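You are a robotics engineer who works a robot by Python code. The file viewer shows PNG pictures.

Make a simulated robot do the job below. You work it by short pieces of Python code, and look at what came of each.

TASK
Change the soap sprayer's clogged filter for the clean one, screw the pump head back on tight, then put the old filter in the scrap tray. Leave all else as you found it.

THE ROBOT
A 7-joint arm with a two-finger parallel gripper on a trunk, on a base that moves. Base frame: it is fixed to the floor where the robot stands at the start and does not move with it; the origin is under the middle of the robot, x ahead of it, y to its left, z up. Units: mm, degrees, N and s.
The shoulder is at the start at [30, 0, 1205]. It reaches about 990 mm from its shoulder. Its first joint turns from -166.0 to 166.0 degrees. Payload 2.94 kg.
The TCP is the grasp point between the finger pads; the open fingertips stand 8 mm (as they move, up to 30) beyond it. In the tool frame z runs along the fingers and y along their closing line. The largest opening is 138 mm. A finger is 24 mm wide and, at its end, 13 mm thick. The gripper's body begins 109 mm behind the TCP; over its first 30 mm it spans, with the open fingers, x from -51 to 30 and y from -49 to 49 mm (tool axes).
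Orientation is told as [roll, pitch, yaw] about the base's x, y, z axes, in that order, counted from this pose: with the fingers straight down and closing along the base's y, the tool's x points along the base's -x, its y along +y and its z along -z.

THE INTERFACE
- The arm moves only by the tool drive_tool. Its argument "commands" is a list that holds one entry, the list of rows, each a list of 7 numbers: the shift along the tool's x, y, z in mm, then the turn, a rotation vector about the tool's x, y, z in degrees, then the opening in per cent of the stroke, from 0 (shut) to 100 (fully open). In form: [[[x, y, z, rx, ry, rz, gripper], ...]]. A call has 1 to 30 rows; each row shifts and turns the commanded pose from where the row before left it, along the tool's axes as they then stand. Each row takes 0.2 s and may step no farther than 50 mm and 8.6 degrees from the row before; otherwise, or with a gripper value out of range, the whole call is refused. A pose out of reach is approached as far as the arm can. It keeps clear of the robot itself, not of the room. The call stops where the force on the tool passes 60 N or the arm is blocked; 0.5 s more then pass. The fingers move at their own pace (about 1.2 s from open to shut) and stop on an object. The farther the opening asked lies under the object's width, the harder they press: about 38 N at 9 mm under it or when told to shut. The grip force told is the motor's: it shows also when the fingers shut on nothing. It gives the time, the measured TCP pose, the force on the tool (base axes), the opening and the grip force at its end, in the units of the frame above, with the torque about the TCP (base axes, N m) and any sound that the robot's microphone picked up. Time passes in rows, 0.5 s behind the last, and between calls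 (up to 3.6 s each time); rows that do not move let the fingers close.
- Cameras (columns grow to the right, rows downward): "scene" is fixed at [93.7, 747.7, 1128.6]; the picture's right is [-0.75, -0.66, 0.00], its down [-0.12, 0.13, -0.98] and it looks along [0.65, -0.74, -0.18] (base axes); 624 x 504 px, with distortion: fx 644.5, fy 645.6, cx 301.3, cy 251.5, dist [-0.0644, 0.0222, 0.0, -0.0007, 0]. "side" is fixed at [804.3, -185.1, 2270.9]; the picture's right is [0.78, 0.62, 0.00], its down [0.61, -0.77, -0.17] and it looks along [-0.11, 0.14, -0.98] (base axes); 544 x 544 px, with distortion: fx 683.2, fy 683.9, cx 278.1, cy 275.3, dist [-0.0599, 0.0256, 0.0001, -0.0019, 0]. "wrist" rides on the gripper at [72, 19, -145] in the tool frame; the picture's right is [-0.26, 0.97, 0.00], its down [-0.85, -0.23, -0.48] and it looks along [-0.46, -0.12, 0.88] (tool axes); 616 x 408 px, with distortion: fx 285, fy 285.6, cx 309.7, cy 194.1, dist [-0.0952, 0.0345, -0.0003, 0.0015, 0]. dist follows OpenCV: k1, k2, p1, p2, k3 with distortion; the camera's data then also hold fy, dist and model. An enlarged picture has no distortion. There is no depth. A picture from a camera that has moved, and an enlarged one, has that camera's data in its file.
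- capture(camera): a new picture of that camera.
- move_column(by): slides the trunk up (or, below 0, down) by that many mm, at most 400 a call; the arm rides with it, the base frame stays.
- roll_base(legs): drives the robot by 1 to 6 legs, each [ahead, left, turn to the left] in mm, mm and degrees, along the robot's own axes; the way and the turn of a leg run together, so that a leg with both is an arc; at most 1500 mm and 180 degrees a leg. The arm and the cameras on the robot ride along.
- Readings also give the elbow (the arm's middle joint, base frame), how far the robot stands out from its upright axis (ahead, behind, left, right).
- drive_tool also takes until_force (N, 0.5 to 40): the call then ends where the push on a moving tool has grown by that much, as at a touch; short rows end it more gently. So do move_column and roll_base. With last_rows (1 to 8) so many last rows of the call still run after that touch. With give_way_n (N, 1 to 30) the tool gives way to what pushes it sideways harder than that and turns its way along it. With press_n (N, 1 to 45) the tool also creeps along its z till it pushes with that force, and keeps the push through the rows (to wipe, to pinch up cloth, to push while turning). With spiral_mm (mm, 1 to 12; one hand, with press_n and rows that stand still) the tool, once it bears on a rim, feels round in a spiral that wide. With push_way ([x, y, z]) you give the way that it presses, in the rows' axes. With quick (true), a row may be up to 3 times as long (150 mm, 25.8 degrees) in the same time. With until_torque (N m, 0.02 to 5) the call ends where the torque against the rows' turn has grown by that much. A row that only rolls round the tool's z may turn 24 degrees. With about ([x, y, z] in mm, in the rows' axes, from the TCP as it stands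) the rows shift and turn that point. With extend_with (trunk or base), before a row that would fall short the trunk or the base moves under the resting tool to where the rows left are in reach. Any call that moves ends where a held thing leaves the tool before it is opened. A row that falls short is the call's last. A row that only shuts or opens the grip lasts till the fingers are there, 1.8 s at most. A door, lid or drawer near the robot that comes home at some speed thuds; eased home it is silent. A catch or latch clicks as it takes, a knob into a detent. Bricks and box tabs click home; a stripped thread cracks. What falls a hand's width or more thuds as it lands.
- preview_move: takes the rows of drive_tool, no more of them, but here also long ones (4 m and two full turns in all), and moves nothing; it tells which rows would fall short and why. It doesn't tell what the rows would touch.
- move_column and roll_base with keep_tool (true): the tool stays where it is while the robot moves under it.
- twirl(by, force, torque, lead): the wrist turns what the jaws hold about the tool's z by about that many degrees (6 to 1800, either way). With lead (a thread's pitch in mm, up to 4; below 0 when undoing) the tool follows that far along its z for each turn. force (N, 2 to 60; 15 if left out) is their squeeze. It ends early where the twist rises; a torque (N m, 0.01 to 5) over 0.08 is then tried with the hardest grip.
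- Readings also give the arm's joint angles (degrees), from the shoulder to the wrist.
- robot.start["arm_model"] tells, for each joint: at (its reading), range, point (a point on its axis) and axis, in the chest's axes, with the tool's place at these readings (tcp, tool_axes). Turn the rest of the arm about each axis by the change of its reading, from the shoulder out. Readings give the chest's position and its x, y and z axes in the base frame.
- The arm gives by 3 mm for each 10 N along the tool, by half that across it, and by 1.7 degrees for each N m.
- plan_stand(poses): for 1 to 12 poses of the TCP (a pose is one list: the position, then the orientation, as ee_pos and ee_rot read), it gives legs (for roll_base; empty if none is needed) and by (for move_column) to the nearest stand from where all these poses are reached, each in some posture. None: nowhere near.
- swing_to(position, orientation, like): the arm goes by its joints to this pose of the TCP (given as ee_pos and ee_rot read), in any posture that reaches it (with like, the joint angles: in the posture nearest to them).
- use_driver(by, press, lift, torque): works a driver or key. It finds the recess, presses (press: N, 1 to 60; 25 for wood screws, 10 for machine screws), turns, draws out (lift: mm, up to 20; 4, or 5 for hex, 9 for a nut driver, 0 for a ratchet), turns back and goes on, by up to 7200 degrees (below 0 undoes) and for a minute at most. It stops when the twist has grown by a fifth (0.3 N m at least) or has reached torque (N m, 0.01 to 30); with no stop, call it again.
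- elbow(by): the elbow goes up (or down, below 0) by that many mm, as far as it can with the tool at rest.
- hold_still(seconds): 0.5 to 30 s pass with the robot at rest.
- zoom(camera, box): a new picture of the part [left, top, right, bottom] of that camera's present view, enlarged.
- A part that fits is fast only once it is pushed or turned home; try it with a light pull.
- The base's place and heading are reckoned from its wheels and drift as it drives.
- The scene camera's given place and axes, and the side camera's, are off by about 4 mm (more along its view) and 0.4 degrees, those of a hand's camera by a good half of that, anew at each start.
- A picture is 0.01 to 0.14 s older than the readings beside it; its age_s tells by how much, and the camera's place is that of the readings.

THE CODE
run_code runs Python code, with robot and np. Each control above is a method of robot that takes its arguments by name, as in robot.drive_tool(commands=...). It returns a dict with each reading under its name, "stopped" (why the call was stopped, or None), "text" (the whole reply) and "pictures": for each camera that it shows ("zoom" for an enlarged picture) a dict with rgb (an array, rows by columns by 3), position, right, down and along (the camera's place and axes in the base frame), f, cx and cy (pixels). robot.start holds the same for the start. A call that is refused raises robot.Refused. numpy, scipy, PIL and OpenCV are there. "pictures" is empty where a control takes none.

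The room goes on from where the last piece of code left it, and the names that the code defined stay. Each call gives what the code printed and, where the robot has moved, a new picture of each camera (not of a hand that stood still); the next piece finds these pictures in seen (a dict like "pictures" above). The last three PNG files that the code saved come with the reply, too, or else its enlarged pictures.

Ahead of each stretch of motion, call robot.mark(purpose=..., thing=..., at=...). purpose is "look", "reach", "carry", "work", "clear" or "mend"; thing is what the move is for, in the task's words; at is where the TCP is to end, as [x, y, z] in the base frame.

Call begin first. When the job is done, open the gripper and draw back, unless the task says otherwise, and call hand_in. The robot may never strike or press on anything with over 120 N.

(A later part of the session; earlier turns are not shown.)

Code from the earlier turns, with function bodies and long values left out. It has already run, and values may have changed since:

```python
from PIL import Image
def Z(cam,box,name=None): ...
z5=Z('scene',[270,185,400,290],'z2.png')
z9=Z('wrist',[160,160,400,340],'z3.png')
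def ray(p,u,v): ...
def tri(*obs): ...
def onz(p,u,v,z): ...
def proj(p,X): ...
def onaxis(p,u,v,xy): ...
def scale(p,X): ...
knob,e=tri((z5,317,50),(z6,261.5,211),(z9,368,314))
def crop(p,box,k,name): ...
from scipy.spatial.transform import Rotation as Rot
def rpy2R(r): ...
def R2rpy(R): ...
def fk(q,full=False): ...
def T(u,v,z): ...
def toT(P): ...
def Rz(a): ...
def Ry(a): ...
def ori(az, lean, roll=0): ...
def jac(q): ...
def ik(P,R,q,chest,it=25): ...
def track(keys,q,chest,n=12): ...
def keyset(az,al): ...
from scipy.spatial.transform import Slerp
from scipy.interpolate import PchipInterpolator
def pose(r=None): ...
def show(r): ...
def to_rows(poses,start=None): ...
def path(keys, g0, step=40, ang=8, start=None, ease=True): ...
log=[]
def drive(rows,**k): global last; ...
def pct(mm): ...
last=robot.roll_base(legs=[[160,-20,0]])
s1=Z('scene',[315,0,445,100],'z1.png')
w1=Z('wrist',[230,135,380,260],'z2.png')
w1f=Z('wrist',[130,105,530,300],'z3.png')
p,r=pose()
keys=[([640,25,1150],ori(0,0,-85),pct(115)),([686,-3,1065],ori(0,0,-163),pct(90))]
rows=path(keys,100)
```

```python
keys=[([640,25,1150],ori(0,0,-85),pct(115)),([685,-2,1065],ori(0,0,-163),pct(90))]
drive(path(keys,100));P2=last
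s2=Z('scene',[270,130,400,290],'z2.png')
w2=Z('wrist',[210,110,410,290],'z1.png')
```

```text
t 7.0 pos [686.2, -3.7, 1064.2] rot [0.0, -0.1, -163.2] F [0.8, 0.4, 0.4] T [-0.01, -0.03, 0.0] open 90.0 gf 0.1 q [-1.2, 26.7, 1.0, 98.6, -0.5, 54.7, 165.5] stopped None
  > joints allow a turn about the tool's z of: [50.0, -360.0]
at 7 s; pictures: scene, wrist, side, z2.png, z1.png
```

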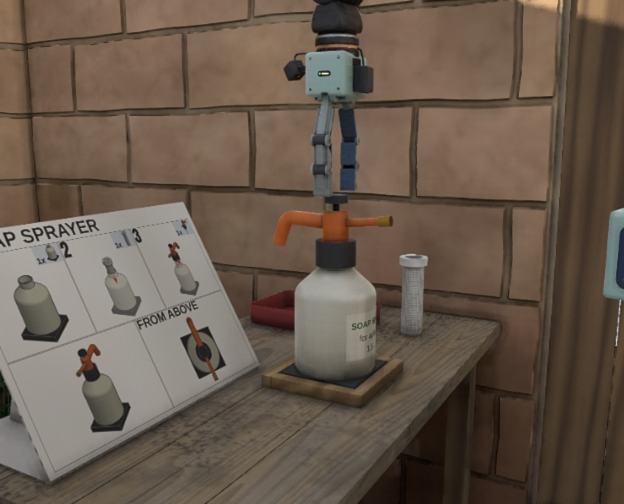

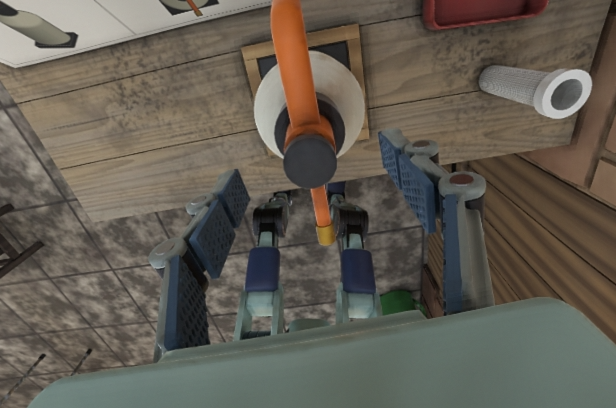

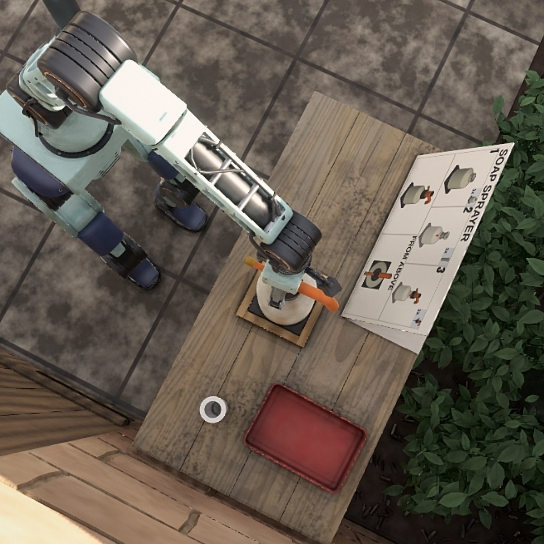

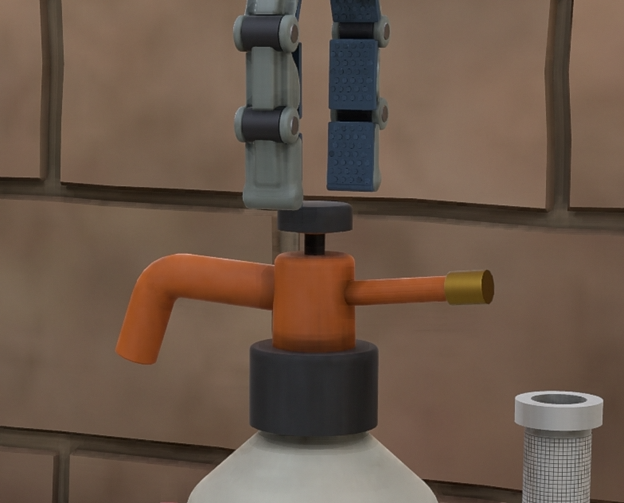

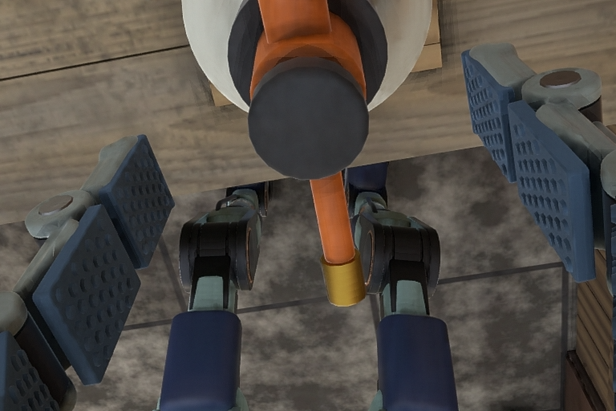

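```python
p,r=pose()
print(tri((w2,309,125),(w1,251,273)),tri((w2,309,125),(w1,251,273),(z9,368,314)),tri((w2,309,125),(s2,315,205)))
for zt_ in (20,24,28):
    pts=[r.T@(onz(w2,u,v,p[2]-zt_)-p) for u,v in ((174,203),(143,135),(473,131),(462,52))]
    print(zt_,np.array(pts).round(1).tolist(),np.mean(pts,0))
for z in (1033,1035,1037,1039): 
    k=onz(w2,309,125,z);print(z,k,r.T@(k-p),np.linalg.norm(onz(w2,248,122,z)-onz(w2,369,122,z)))
for y in (-45,45):
  for x in (-12,12): print(x,y,proj(s2,p+r@[x,y,24]))
fw=Z('wrist',[470,20,616,150],'z1.png')
w2b=Z('wrist',[235,10,385,200],'z2.png')
```

```text
(array([ 685.3,   -3.2, 1030. ]), [0.4, 0.4]) (array([ 685.4,   -2.9, 1030.5]), [0.2, 0.7, 0.6]) (array([ 691. ,   -2.2, 1042.1]), [0.8, 0.8])
20 [[-8.6, -45.2, 20.0], [14.5, -45.8, 20.0], [-8.6, 44.7, 20.0], [14.8, 45.1, 20.0]] [ 3.  -0.3 20. ]
24 [[-10.6, -46.8, 24.0], [13.1, -47.4, 24.0], [-10.6, 45.4, 24.0], [13.4, 45.8, 24.0]] [ 1.3 -0.7 24. ]
28 [[-12.5, -48.3, 28.0], [11.7, -48.9, 28.0], [-12.5, 46.0, 28.0], [12.0, 46.4, 28.0]] [-0.3 -1.2 28. ]
1033 [ 686.6   -2.8 1033. ] [ 0.7 -0.7 31.2] 36.249899295736576
1035 [ 687.4   -2.8 1035. ] [ 1.5 -0.5 29.2] 35.84213889870917
1037 [ 688.3   -2.8 1037. ] [ 2.3 -0.3 27.2] 35.43437850168175
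1039 [ 689.1   -2.7 1039. ] [ 3.1 -0.1 25.2] 35.02661810465435
-12 -45 [314.6 218.4]
12 -45 [265.6 216.3]
-12 45 [383.  202.2]
12 45 [337.3 200.5]
at 7 s; pictures: z1.png, z2.png
```

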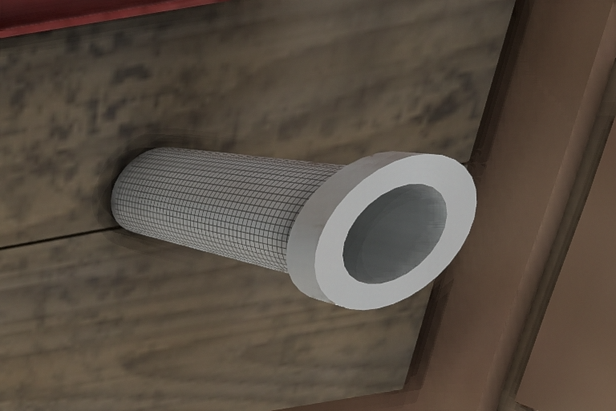

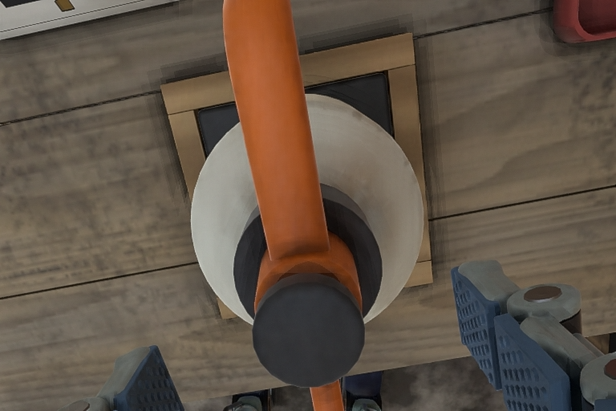

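```python
p,r=pose()
rows=path([([686.5,-3.3,961],ori(0,0,-163.2),pct(76))],pct(90),step=30)
rows.append([0,0,0,0,0,0,pct(45)])
drive(rows);P3=last
s3=Z('scene',[270,150,400,290],'z2.png')
```

```text
t 9.0 pos [686.6, -2.9, 964.1] rot [-0.2, 0.3, -162.7] F [0.7, -0.3, 1.1] T [0.06, 0.01, 0.05] open 61.8 gf 38.3 q [-5.2, 36.3, -4.4, 102.4, 4.2, 41.2, 161.3] stopped None
  > joints allow a turn about the tool's z of: [50.0, -360.0]
at 9 s; pictures: scene, wrist, side, z2.png
```

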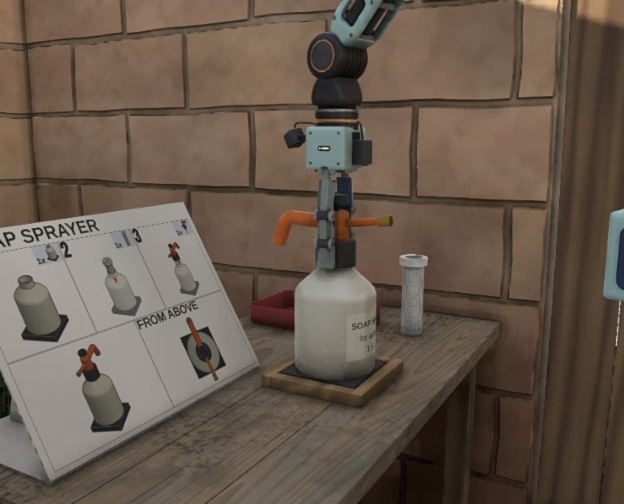

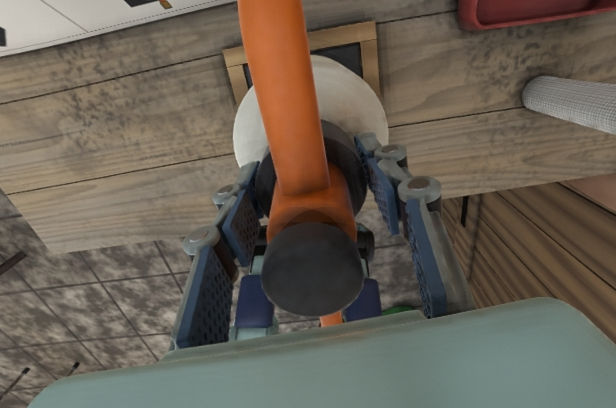

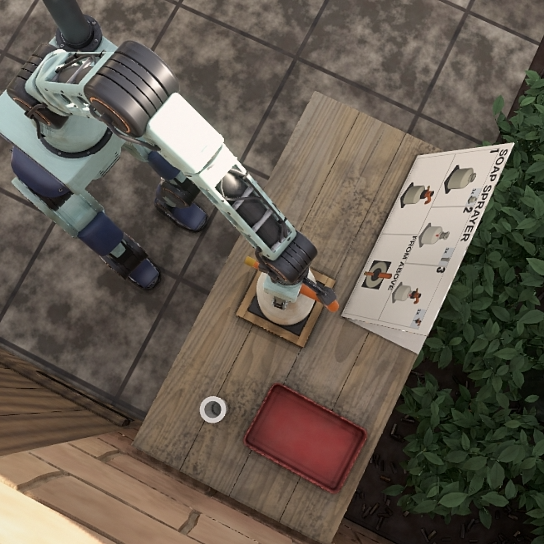

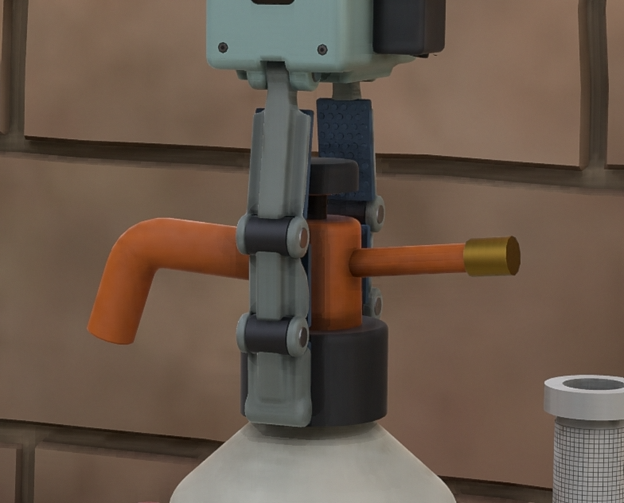

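```python
robot.mark(purpose='work',thing='pump head',at=[686.6,-2.9,968])
G=pct(45)
for i in range(4):
    drive([[0,0,0,0,0,-1.5,G],[0,0,0,0,0,-1.5,G]])
    if i>0 and abs(last['wrist_torque'][2])<0.7*abs(log[-2]['wrist_torque'][2]): break
s4=Z('scene',[250,170,420,410],'z2.png')
```

```text
t 9.6 pos [686.5, -2.7, 964.1] rot [-0.1, 0.4, -161.3] F [0.9, 0.0, 0.3] T [-0.13, 0.07, -0.66] open 61.8 gf 37.7 q [-5.0, 36.2, -4.1, 102.5, 3.9, 41.2, 160.1] stopped None
  > joints allow a turn about the tool's z of: [60.0, -360.0]
t 10.2 pos [686.5, -2.7, 964.1] rot [-0.1, 0.2, -158.4] F [0.0, 0.2, 0.0] T [0.01, -0.2, -0.59] open 61.8 gf 38.0 q [-4.5, 36.2, -3.4, 102.5, 3.4, 41.2, 157.5] stopped None
  > joints allow a turn about the tool's z of: [60.0, -360.0]
t 10.9 pos [686.4, -2.6, 964.1] rot [-0.1, 0.4, -155.1] F [-0.4, 0.4, 2.0] T [-0.04, -0.15, -0.6] open 61.8 gf 37.3 q [-4.0, 36.2, -2.7, 102.4, 2.8, 41.2, 154.8] stopped None
  > joints allow a turn about the tool's z of: [60.0, -360.0]
t 11.5 pos [686.4, -2.6, 964.2] rot [-0.1, 0.2, -152.3] F [-0.7, 0.3, 4.4] T [-0.03, 0.15, -0.55] open 61.8 gf 37.9 q [-3.5, 36.2, -2.1, 102.4, 2.2, 41.2, 152.4] stopped None
  > joints allow a turn about the tool's z of: [70.0, -360.0]
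at 12 s; pictures: scene, wrist, side, z2.png
```

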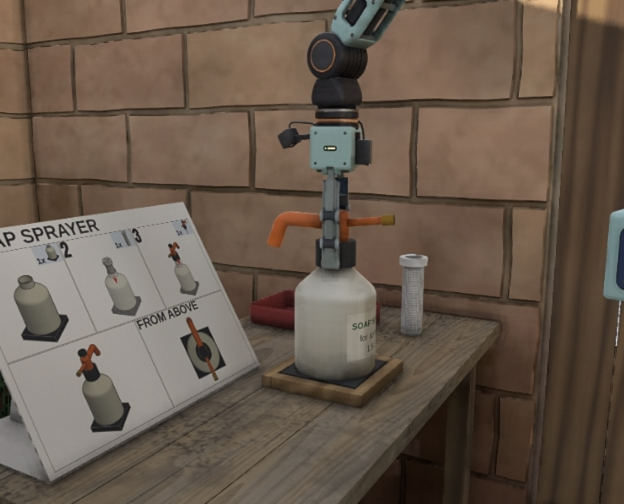

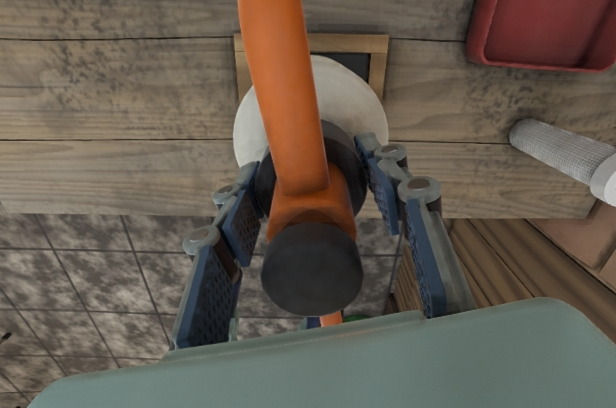

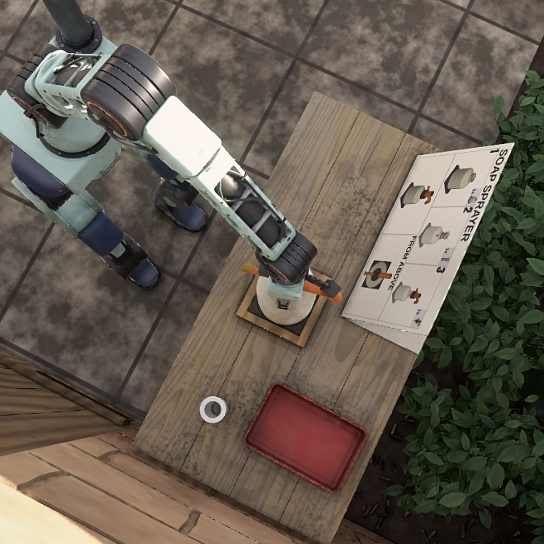

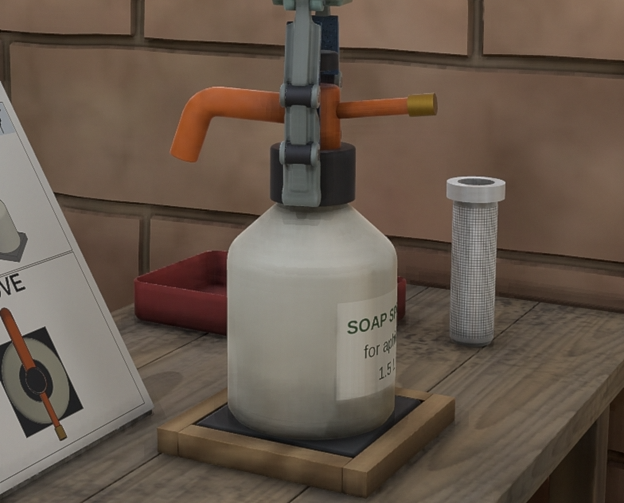

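```python
def turn(deg,lead,g,per=15,extra=0,**k):
    # deg>0: anticlockwise from above (undo); rises lead mm a turn
    n=int(np.ceil(abs(deg)/per))
    return drive([[0,0,-(lead*deg/360+extra)/n,0,0,-deg/n,g]]*n,**k)
turn(90,4,G,per=8.2,extra=0.8)
```

```text
t 14.1 pos [685.7, -2.9, 964.6] rot [-0.1, 0.2, -61.0] F [-1.5, 0.0, -1.8] T [-0.11, 0.23, -0.06] open 61.8 gf 37.2 q [13.3, 37.7, 19.8, 102.3, -17.3, 43.2, 76.5] stopped None
  > joints allow a turn about the tool's z of: [160.0, -280.0]
at 14 s; pictures: scene, wrist, side
```

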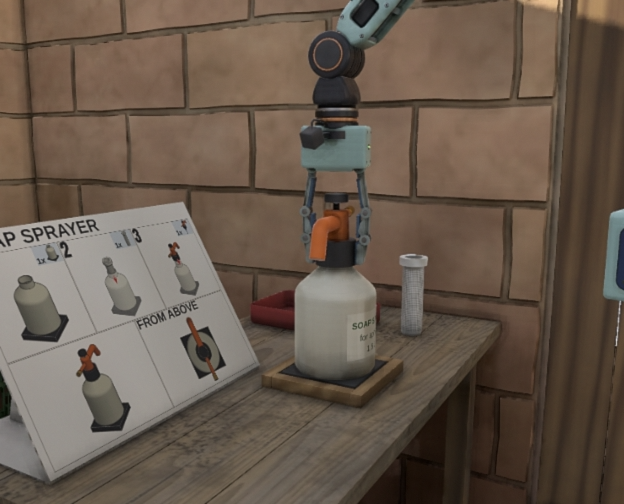

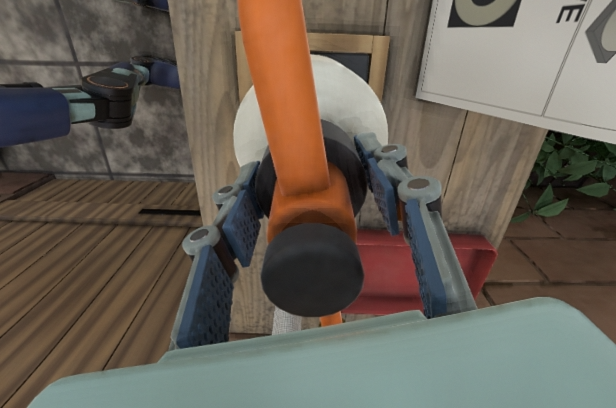

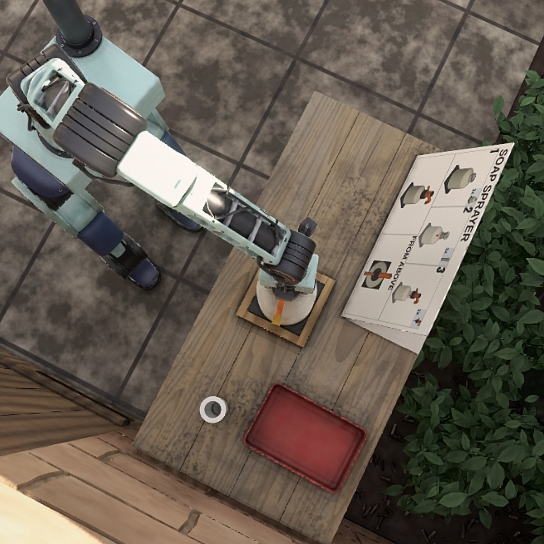

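```python
turn(256,3.5,G,per=16)
s5=Z('scene',[270,150,400,290],'z2.png')
```

```text
t 17.6 pos [686.3, -2.7, 966.5] rot [-0.1, -0.1, -165.0] F [-0.6, -0.2, -3.6] T [0.06, 0.01, -0.05] open 61.8 gf 37.9 q [44.1, 61.4, 69.4, 102.0, -63.7, 66.3, -147.9] stopped None
  > joints allow a turn about the tool's z of: [360.0, -30.0]
at 18 s; pictures: scene, wrist, side, z2.png
```

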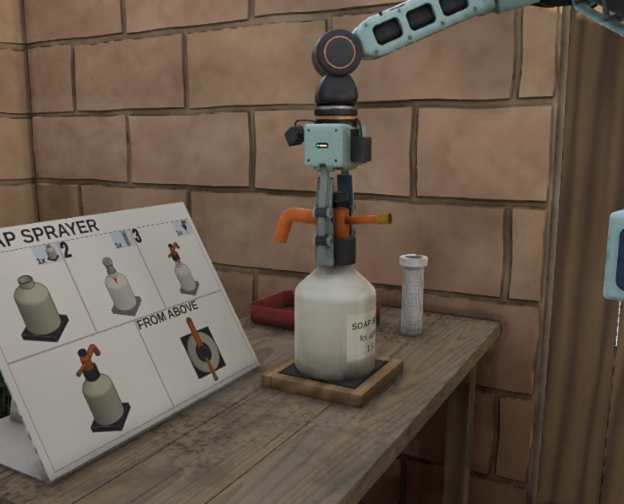

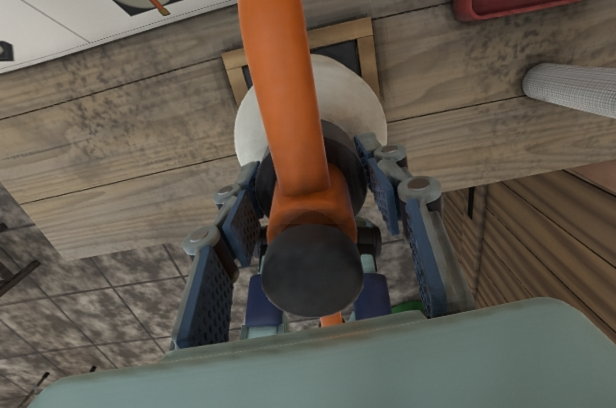

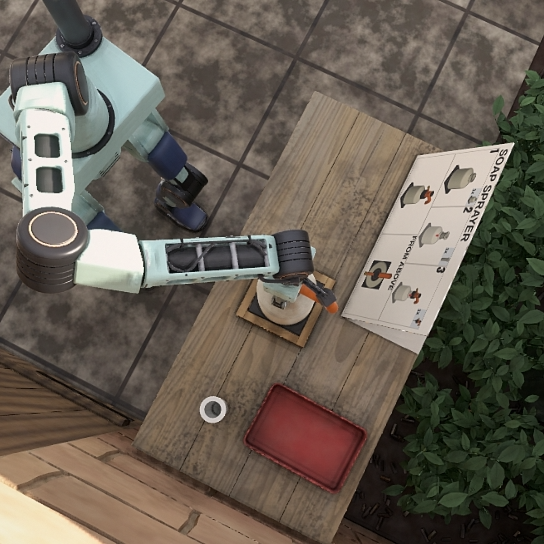

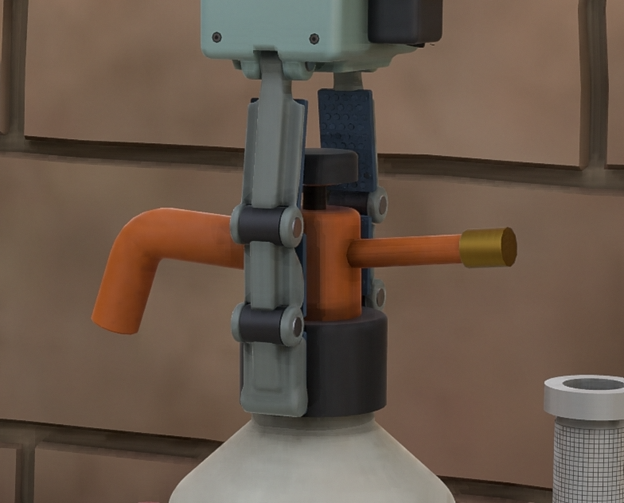

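```python
drive([[0,0,-1.5,0,0,0,G],[0,0,0,0,0,0,G],[0,0,0,0,0,0,G]])
s6=Z('scene',[270,150,400,290],'z2.png')
```

```text
t 18.2 pos [686.5, -2.6, 966.5] rot [-0.1, -0.1, -165.1] F [-0.8, 0.7, -4.8] T [0.03, 0.03, 0.01] open 61.8 gf 37.7 q [44.1, 61.4, 69.4, 102.0, -63.7, 66.3, -147.9] stopped None
  > mean force: [-0.01, 0.13, -5.63]
  > joints allow a turn about the tool's z of: [360.0, -30.0]
at 18 s; pictures: scene, wrist, side, z2.png
```

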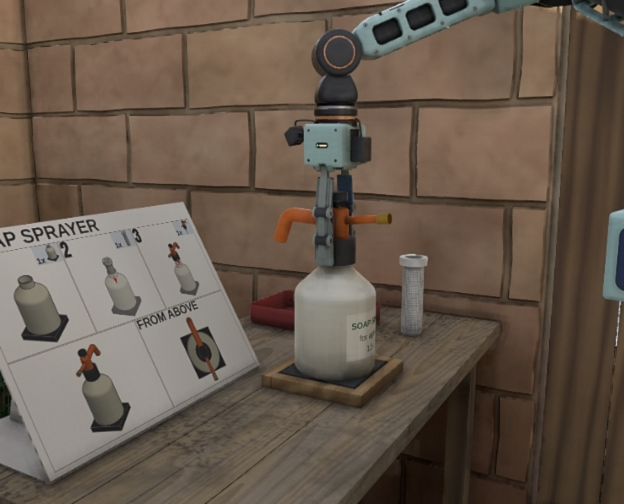

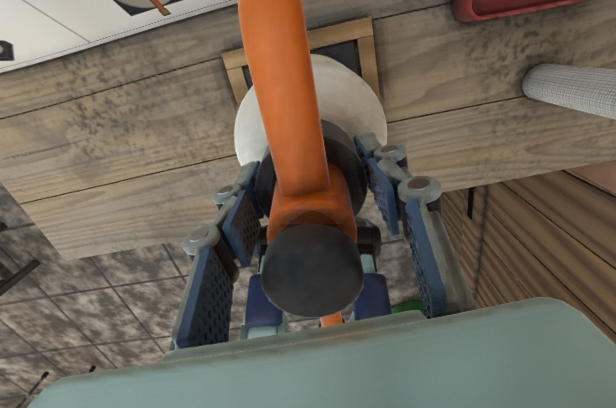

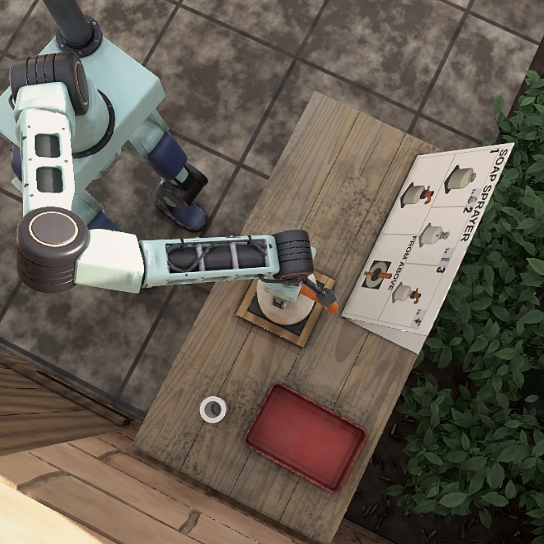

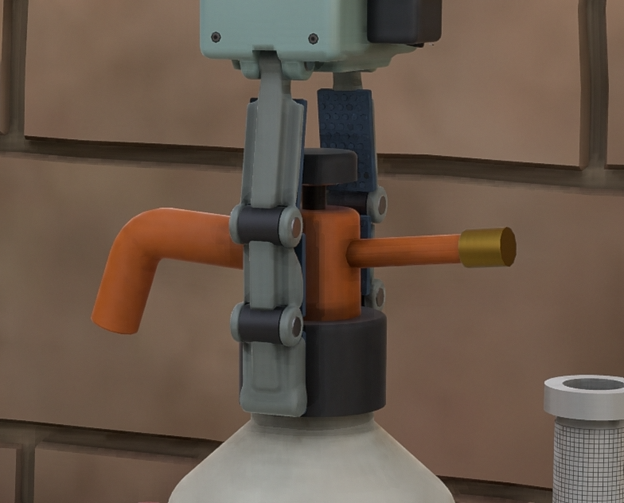

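```python
def regrip(back,zgrip,yaw,xy=(686.4,-2.8)):
    go=pct(80)
    n=int(np.ceil(abs(back)/24))
    rows=[[0,0,0,0,0,0,go]]+[[0,0,-d,0,0,0,go] for d in (20,40,30)]+[[0,0,0,0,0,back/n,go]]*n
    drive(rows)
    p,r=pose()
    assert last['stopped'] is None and np.linalg.norm(p[:2]-xy)<5 and abs((last['ee_rot'][2]-yaw+180)%360-180)<5
    rows=path([([xy[0],xy[1],zgrip],ori(0,0,yaw),go)],go,step=32)
    drive(rows+[[0,0,0,0,0,0,G]])
robot.mark(purpose='reach',thing='pump head',at=[686.4,-2.8,966])
regrip(360,965,-165)
```

```text
t 23.1 pos [686.0, -2.9, 1060.1] rot [-0.2, 0.0, -165.2] F [-0.1, 0.5, -0.4] T [0.01, 0.01, -0.02] open 80.0 gf 0.0 q [0.2, 26.9, 2.6, 99.1, -1.1, 53.9, 168.0] stopped None
  > joints allow a turn about the tool's z of: [50.0, -360.0]
t 24.9 pos [687.1, -2.9, 966.1] rot [-0.1, 0.2, -164.7] F [0.2, 1.1, 0.2] T [-0.02, 0.0, 0.03] open 61.5 gf 37.9 q [-7.6, 36.1, -7.3, 102.4, 6.4, 41.8, 161.6] stopped None
  > joints allow a turn about the tool's z of: [50.0, -360.0]
at 25 s; pictures: scene, wrist, side
```

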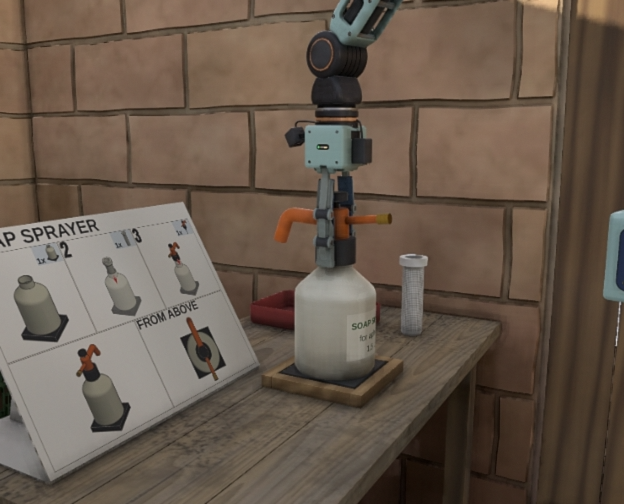

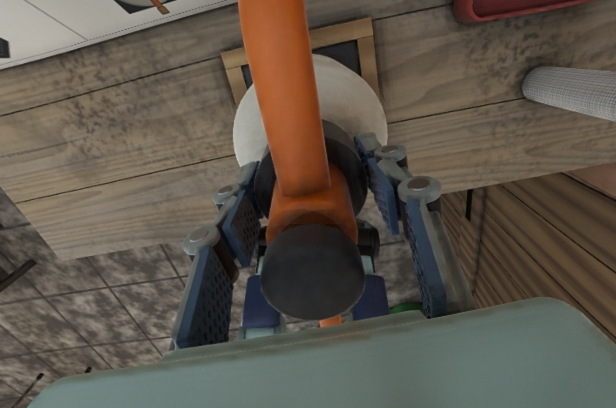

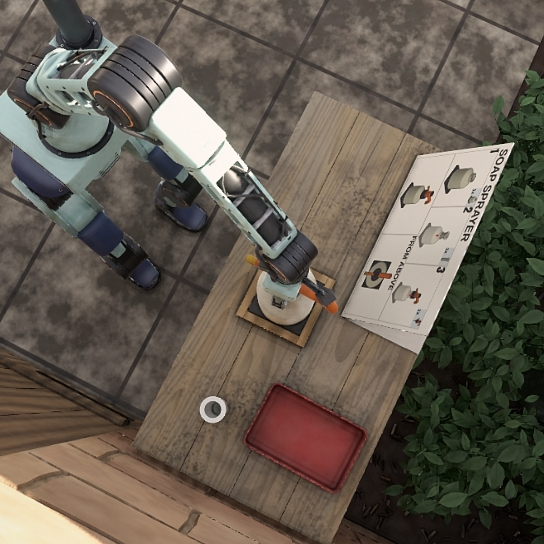

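```python
robot.mark(purpose='work',thing='pump head',at=[686.4,-2.8,971])
turn(156,4,G,per=16,extra=2.5)
s7=Z('scene',[270,150,400,290],'z2.png')
print(robot.hold_still(seconds=0.5)['text'])
```

```text
t 27.3 pos [685.3, -2.2, 966.6] rot [0.0, 0.0, -8.5] F [-1.0, 0.4, -3.0] T [0.03, -0.02, -0.05] open 61.5 gf 38.3 q [20.0, 39.3, 29.0, 102.4, -25.7, 45.1, 30.7] stopped None
  > joints allow a turn about the tool's z of: [210.0, -230.0]
time_s: 27.8
ee_pos: [685.4, -2.0, 966.6]
ee_rot: [0.0, 0.0, -8.8]
ft_force: [-1.8, 0.2, -2.4]
mean force: [-0.7, -0.09, -2.75]
wrist_torque: [-0.01, 0.05, -0.03]
opening: 61.5
grip_force: 37.7
joint angles: [19.9, 39.3, 29.0, 102.3, -25.6, 45.1, 30.8]
elbow: [431.4, -89.1, 1463.9]
trunk travel left (down, up): [-424.0, 29.0]
robot x, y, heading: [156.4, -22.8, 0.1]
stands out: [580.0, 283.0, 283.0, 283.0]
chest position: [158.4, -20.4, 1204.6]
chest axes: [[1.0, 0.0008, -0.0002], [-0.0008, 1.0, 0.0], [0.0002, 0.0, 1.0]]
at 28 s; pictures: scene, wrist, side, z2.png
```

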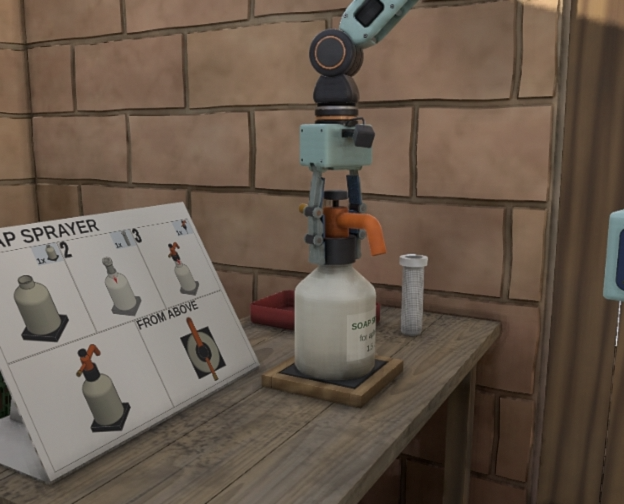

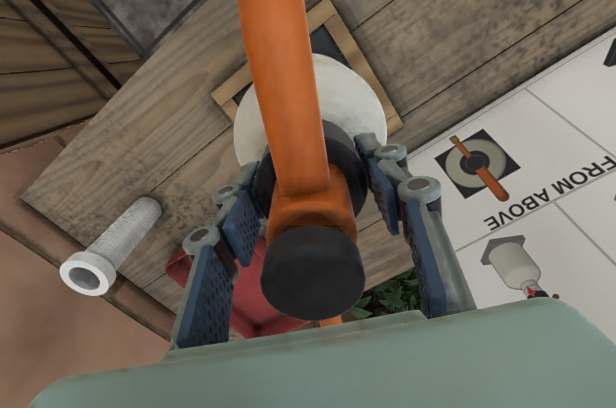

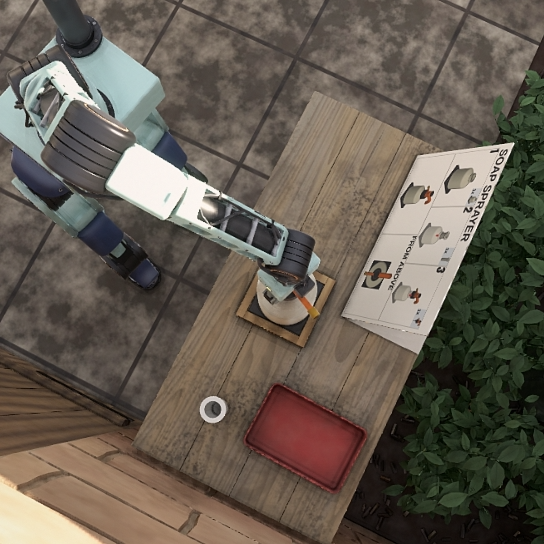

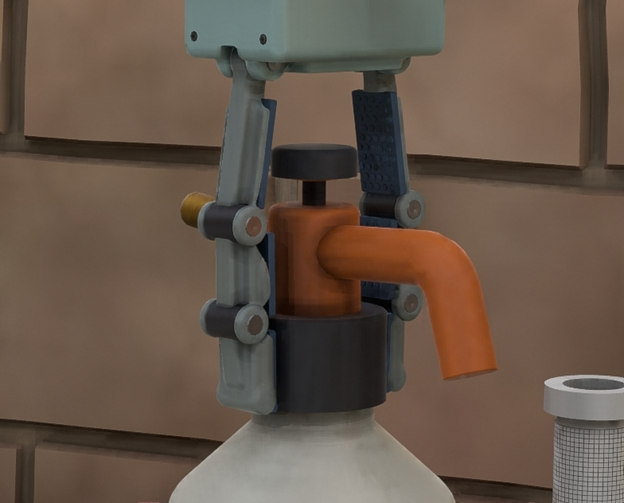

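```python
turn(180,4,G,per=15,extra=1.5)
s8=Z('scene',[270,150,400,290],'z2.png')
```

```text
t 30.7 pos [687.7, -2.2, 969.4] rot [0.0, -0.2, 171.1] F [0.2, 0.2, -6.7] T [-0.07, 0.15, -0.01] open 61.5 gf 37.7 q [42.4, 57.3, 65.3, 102.0, -59.1, 62.8, -126.5] stopped None
  > joints allow a turn about the tool's z of: [360.0, -50.0]
at 31 s; pictures: scene, wrist, side, z2.png
```

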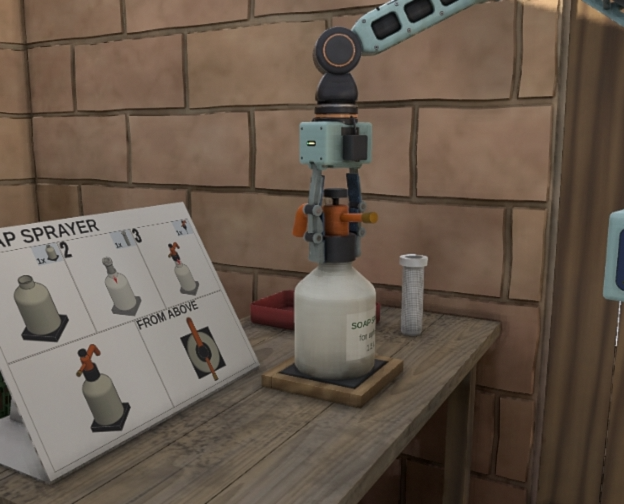

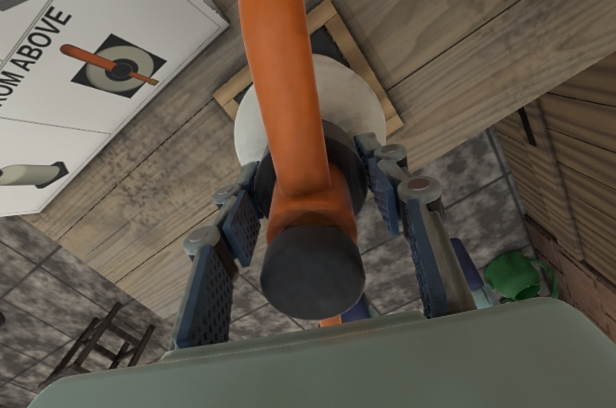

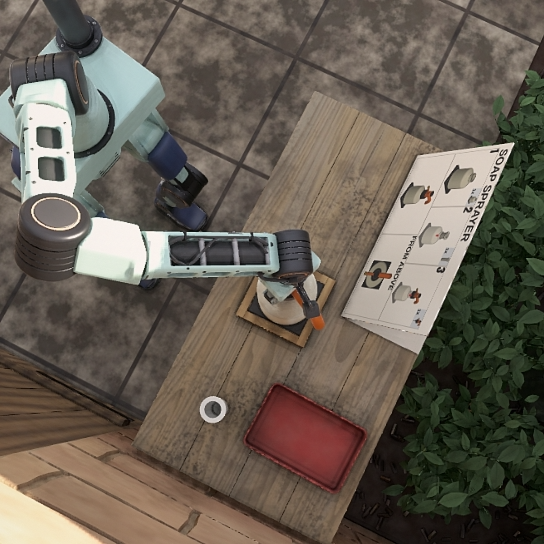

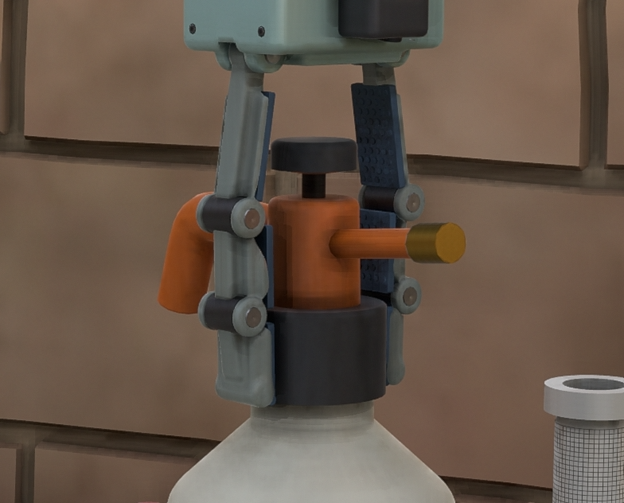

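```python
turn(40,4,G,per=10,extra=-1.0)
s9=Z('scene',[270,150,400,290],'z2.png')
Image.fromarray(np.hstack([s[ 'rgb'][280:,160:470] for s in (s3,s7,s8,s9)])).save('z1.png')
```

```text
t 31.9 pos [687.6, -1.9, 969.1] rot [0.0, -0.1, -148.6] F [-0.6, -0.3, -5.3] T [0.07, 0.11, 0.0] open 61.5 gf 37.8 q [44.5, 62.0, 70.4, 102.1, -64.5, 67.3, -163.9] stopped None
  > joints allow a turn about the tool's z of: [360.0, -10.0]
at 32 s; pictures: scene, wrist, side, z2.png, z1.png
```

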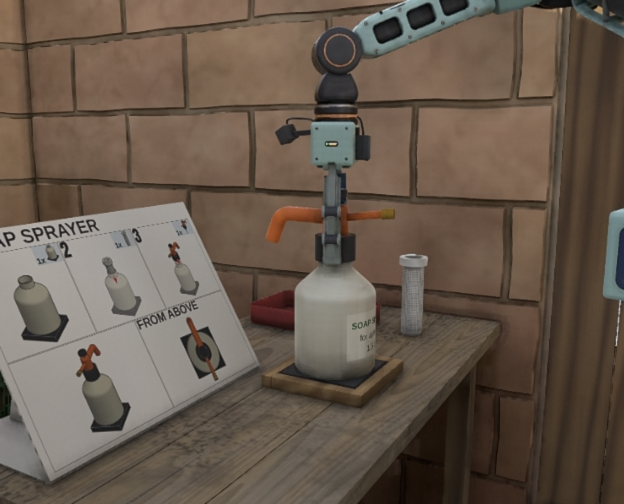

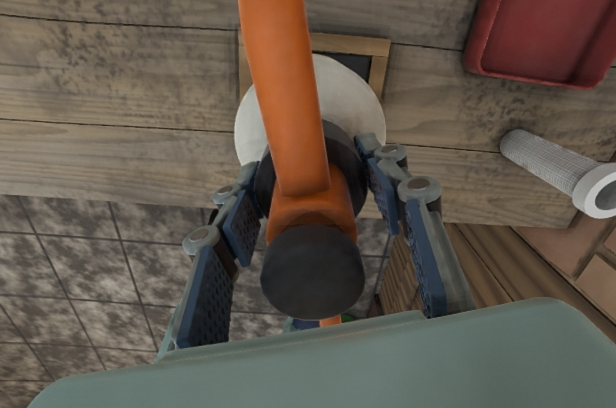

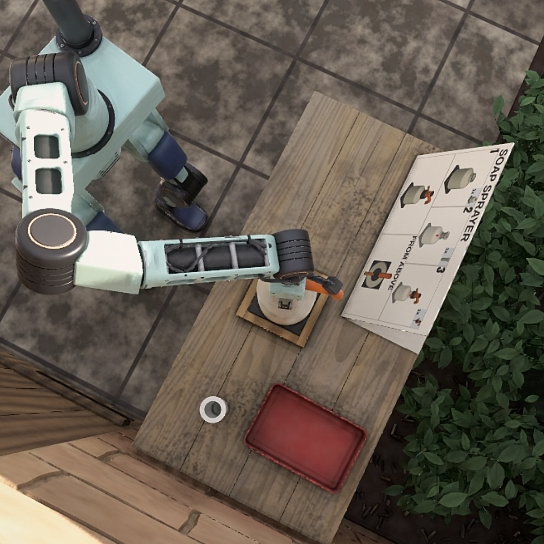

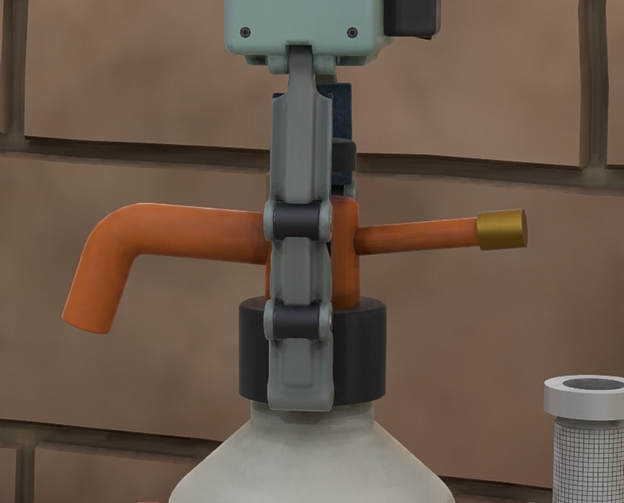

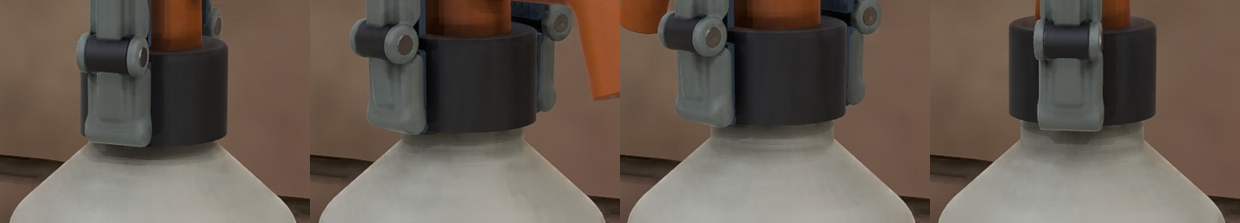

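```python
def edge_v(img,cols,r0,r1,sign):
    g=img.astype(float).mean(2)[r0:r1,cols[0]:cols[1]].mean(1);d=np.diff(g)*sign
    i=np.argmax(d);a=slice(max(i-2,0),i+3);w=np.maximum(d[a],0)
    return r0+.5+(np.arange(len(d))[a]*w).sum()/w.sum()
for n,s in zip('3 5 6 7 8 9'.split(),(s3,s5,s6,s7,s8,s9)):
    print(n,'collar bottom',round(edge_v(s['rgb'],(345,350),390,432,1),2),'shoulder L',round(edge_v(s['rgb'],(215,218),430,480,1),2),'R',round(edge_v(s['rgb'],(410,413),430,480,1),2))
print(scale(s9,[686,-3,950]))
r_=robot.hold_still(seconds=1.0);print([l for l in r_['text'].splitlines() if 'force' in l or 'torque' in l])
```

```text
3 collar bottom 425.49 shoulder L 449.26 R 452.25
5 collar bottom 415.9 shoulder L 448.68 R 453.0
6 collar bottom 415.63 shoulder L 448.11 R 453.45
7 collar bottom 422.27 shoulder L 448.44 R 452.54
8 collar bottom 403.78 shoulder L 445.7 R 451.32
9 collar bottom 404.45 shoulder L 447.85 R 452.6
0.41977970864133485
['ft_force: [-0.7, 0.4, -4.5]', 'mean force: [-0.58, -0.11, -5.98]', 'wrist_torque: [0.09, 0.13, 0.01]', 'grip_force: 37.6']
at 33 s; pictures: scene, wrist, side
```

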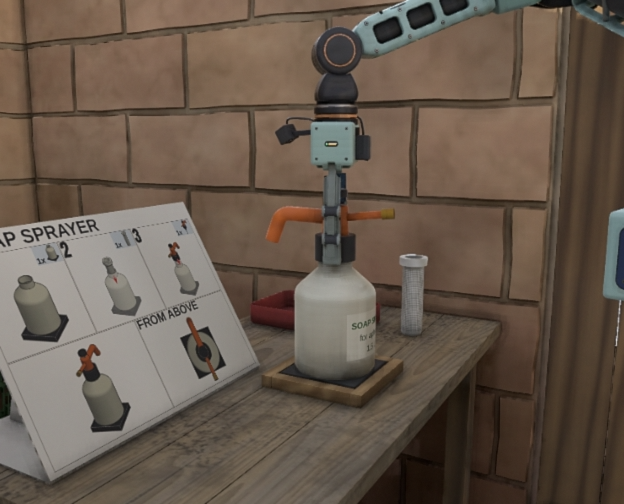

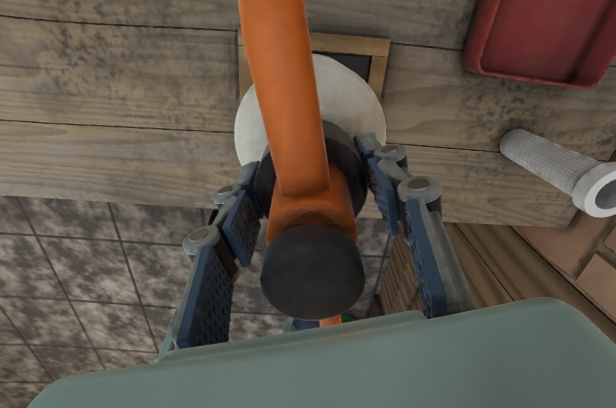

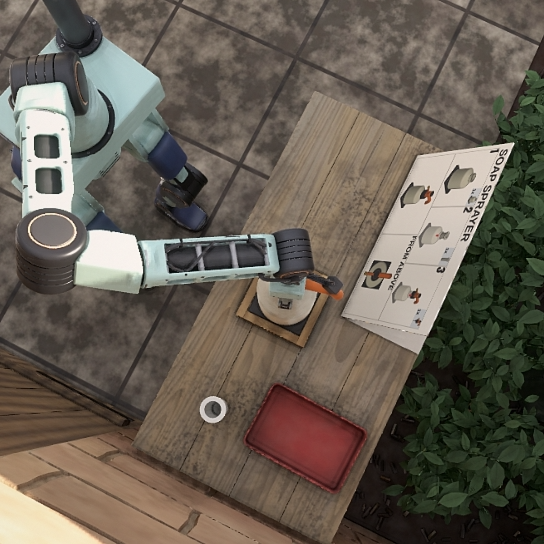

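```python
robot.mark(purpose='reach',thing='pump head',at=[686.4,-2.8,970])
regrip(360,970,-149)
robot.mark(purpose='work',thing='pump head',at=[686.4,-2.8,975])
turn(140,4.1,G,per=14,extra=3.0)
s10=Z('scene',[270,150,400,290],'z2.png')
```

```text
t 38.2 pos [685.7, -1.7, 1061.9] rot [0.0, 0.1, -149.0] F [1.2, 0.2, -0.8] T [-0.05, 0.05, 0.0] open 79.5 gf 0.1 q [1.2, 26.9, 4.2, 98.9, -2.2, 54.1, 152.8] stopped None
  > joints allow a turn about the tool's z of: [70.0, -360.0]
t 40.1 pos [685.5, -3.9, 969.4] rot [-0.2, 0.0, -148.7] F [-0.4, 1.3, 0.1] T [0.0, -0.02, -0.01] open 61.6 gf 38.0 q [0.3, 35.6, 2.8, 102.3, -2.2, 42.1, 152.4] stopped None
  > joints allow a turn about the tool's z of: [70.0, -360.0]
t 42.7 pos [687.5, -2.3, 971.6] rot [-0.3, 0.1, -8.6] F [-0.8, 0.7, -7.1] T [0.05, 0.03, -0.06] open 61.6 gf 38.0 q [25.1, 40.9, 36.3, 102.1, -31.9, 47.8, 35.4] stopped None
  > joints allow a turn about the tool's z of: [210.0, -230.0]
at 43 s; pictures: scene, wrist, side, z2.png
```

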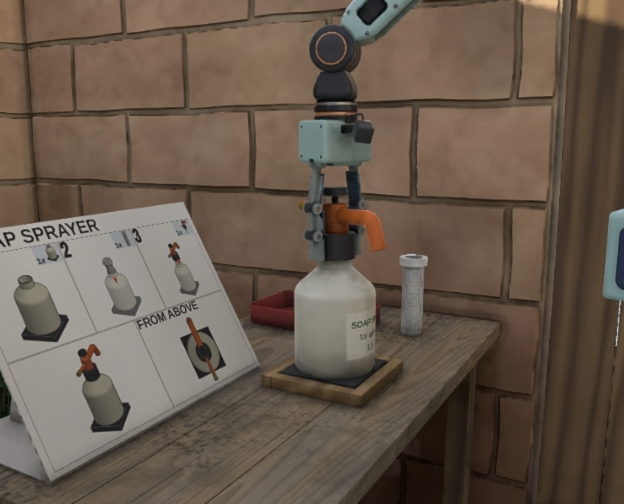

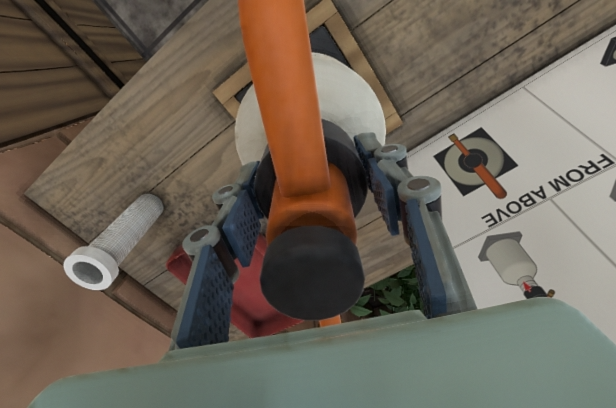

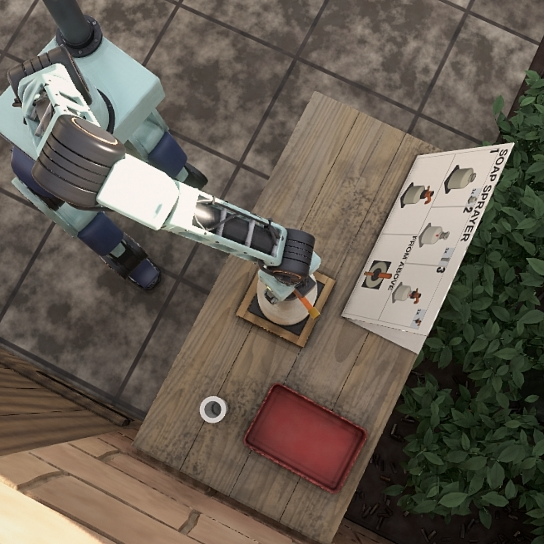

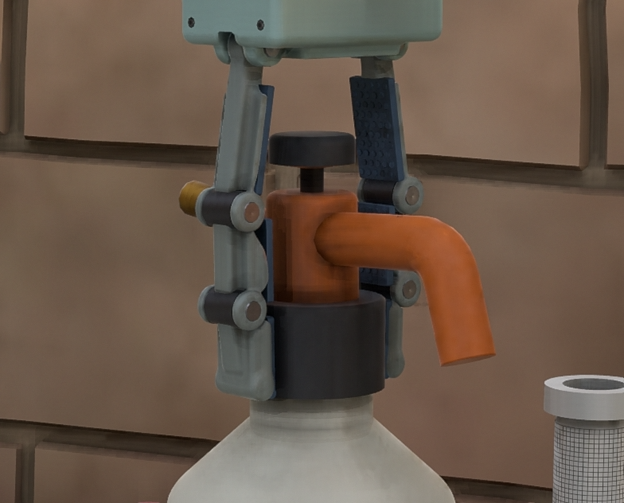

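```python
turn(180,4.0,G,per=15,extra=-0.7)
s11=Z('scene',[270,150,400,290],'z2.png')
for n,s in zip('9 10 11'.split(),(s9,s10,s11)):
    print(n,'collar bottom',round(edge_v(s['rgb'],(345,350),380,412,1),2),'shoulder L',round(edge_v(s['rgb'],(215,218),430,480,1),2),'R',round(edge_v(s['rgb'],(410,413),430,480,1),2))
```

```text
t 45.4 pos [687.2, -3.3, 976.0] rot [0.0, 0.0, 171.4] F [-0.1, 0.2, -1.1] T [0.01, -0.01, 0.0] open 61.6 gf 37.6 q [44.3, 60.2, 69.5, 101.9, -62.5, 66.3, -125.1] stopped None
  > joints allow a turn about the tool's z of: [360.0, -50.0]
9 collar bottom 404.45 shoulder L 447.85 R 452.6
10 collar bottom 397.59 shoulder L 444.47 R 450.3
11 collar bottom 389.82 shoulder L 448.51 R 452.9
at 45 s; pictures: scene, wrist, side, z2.png
```

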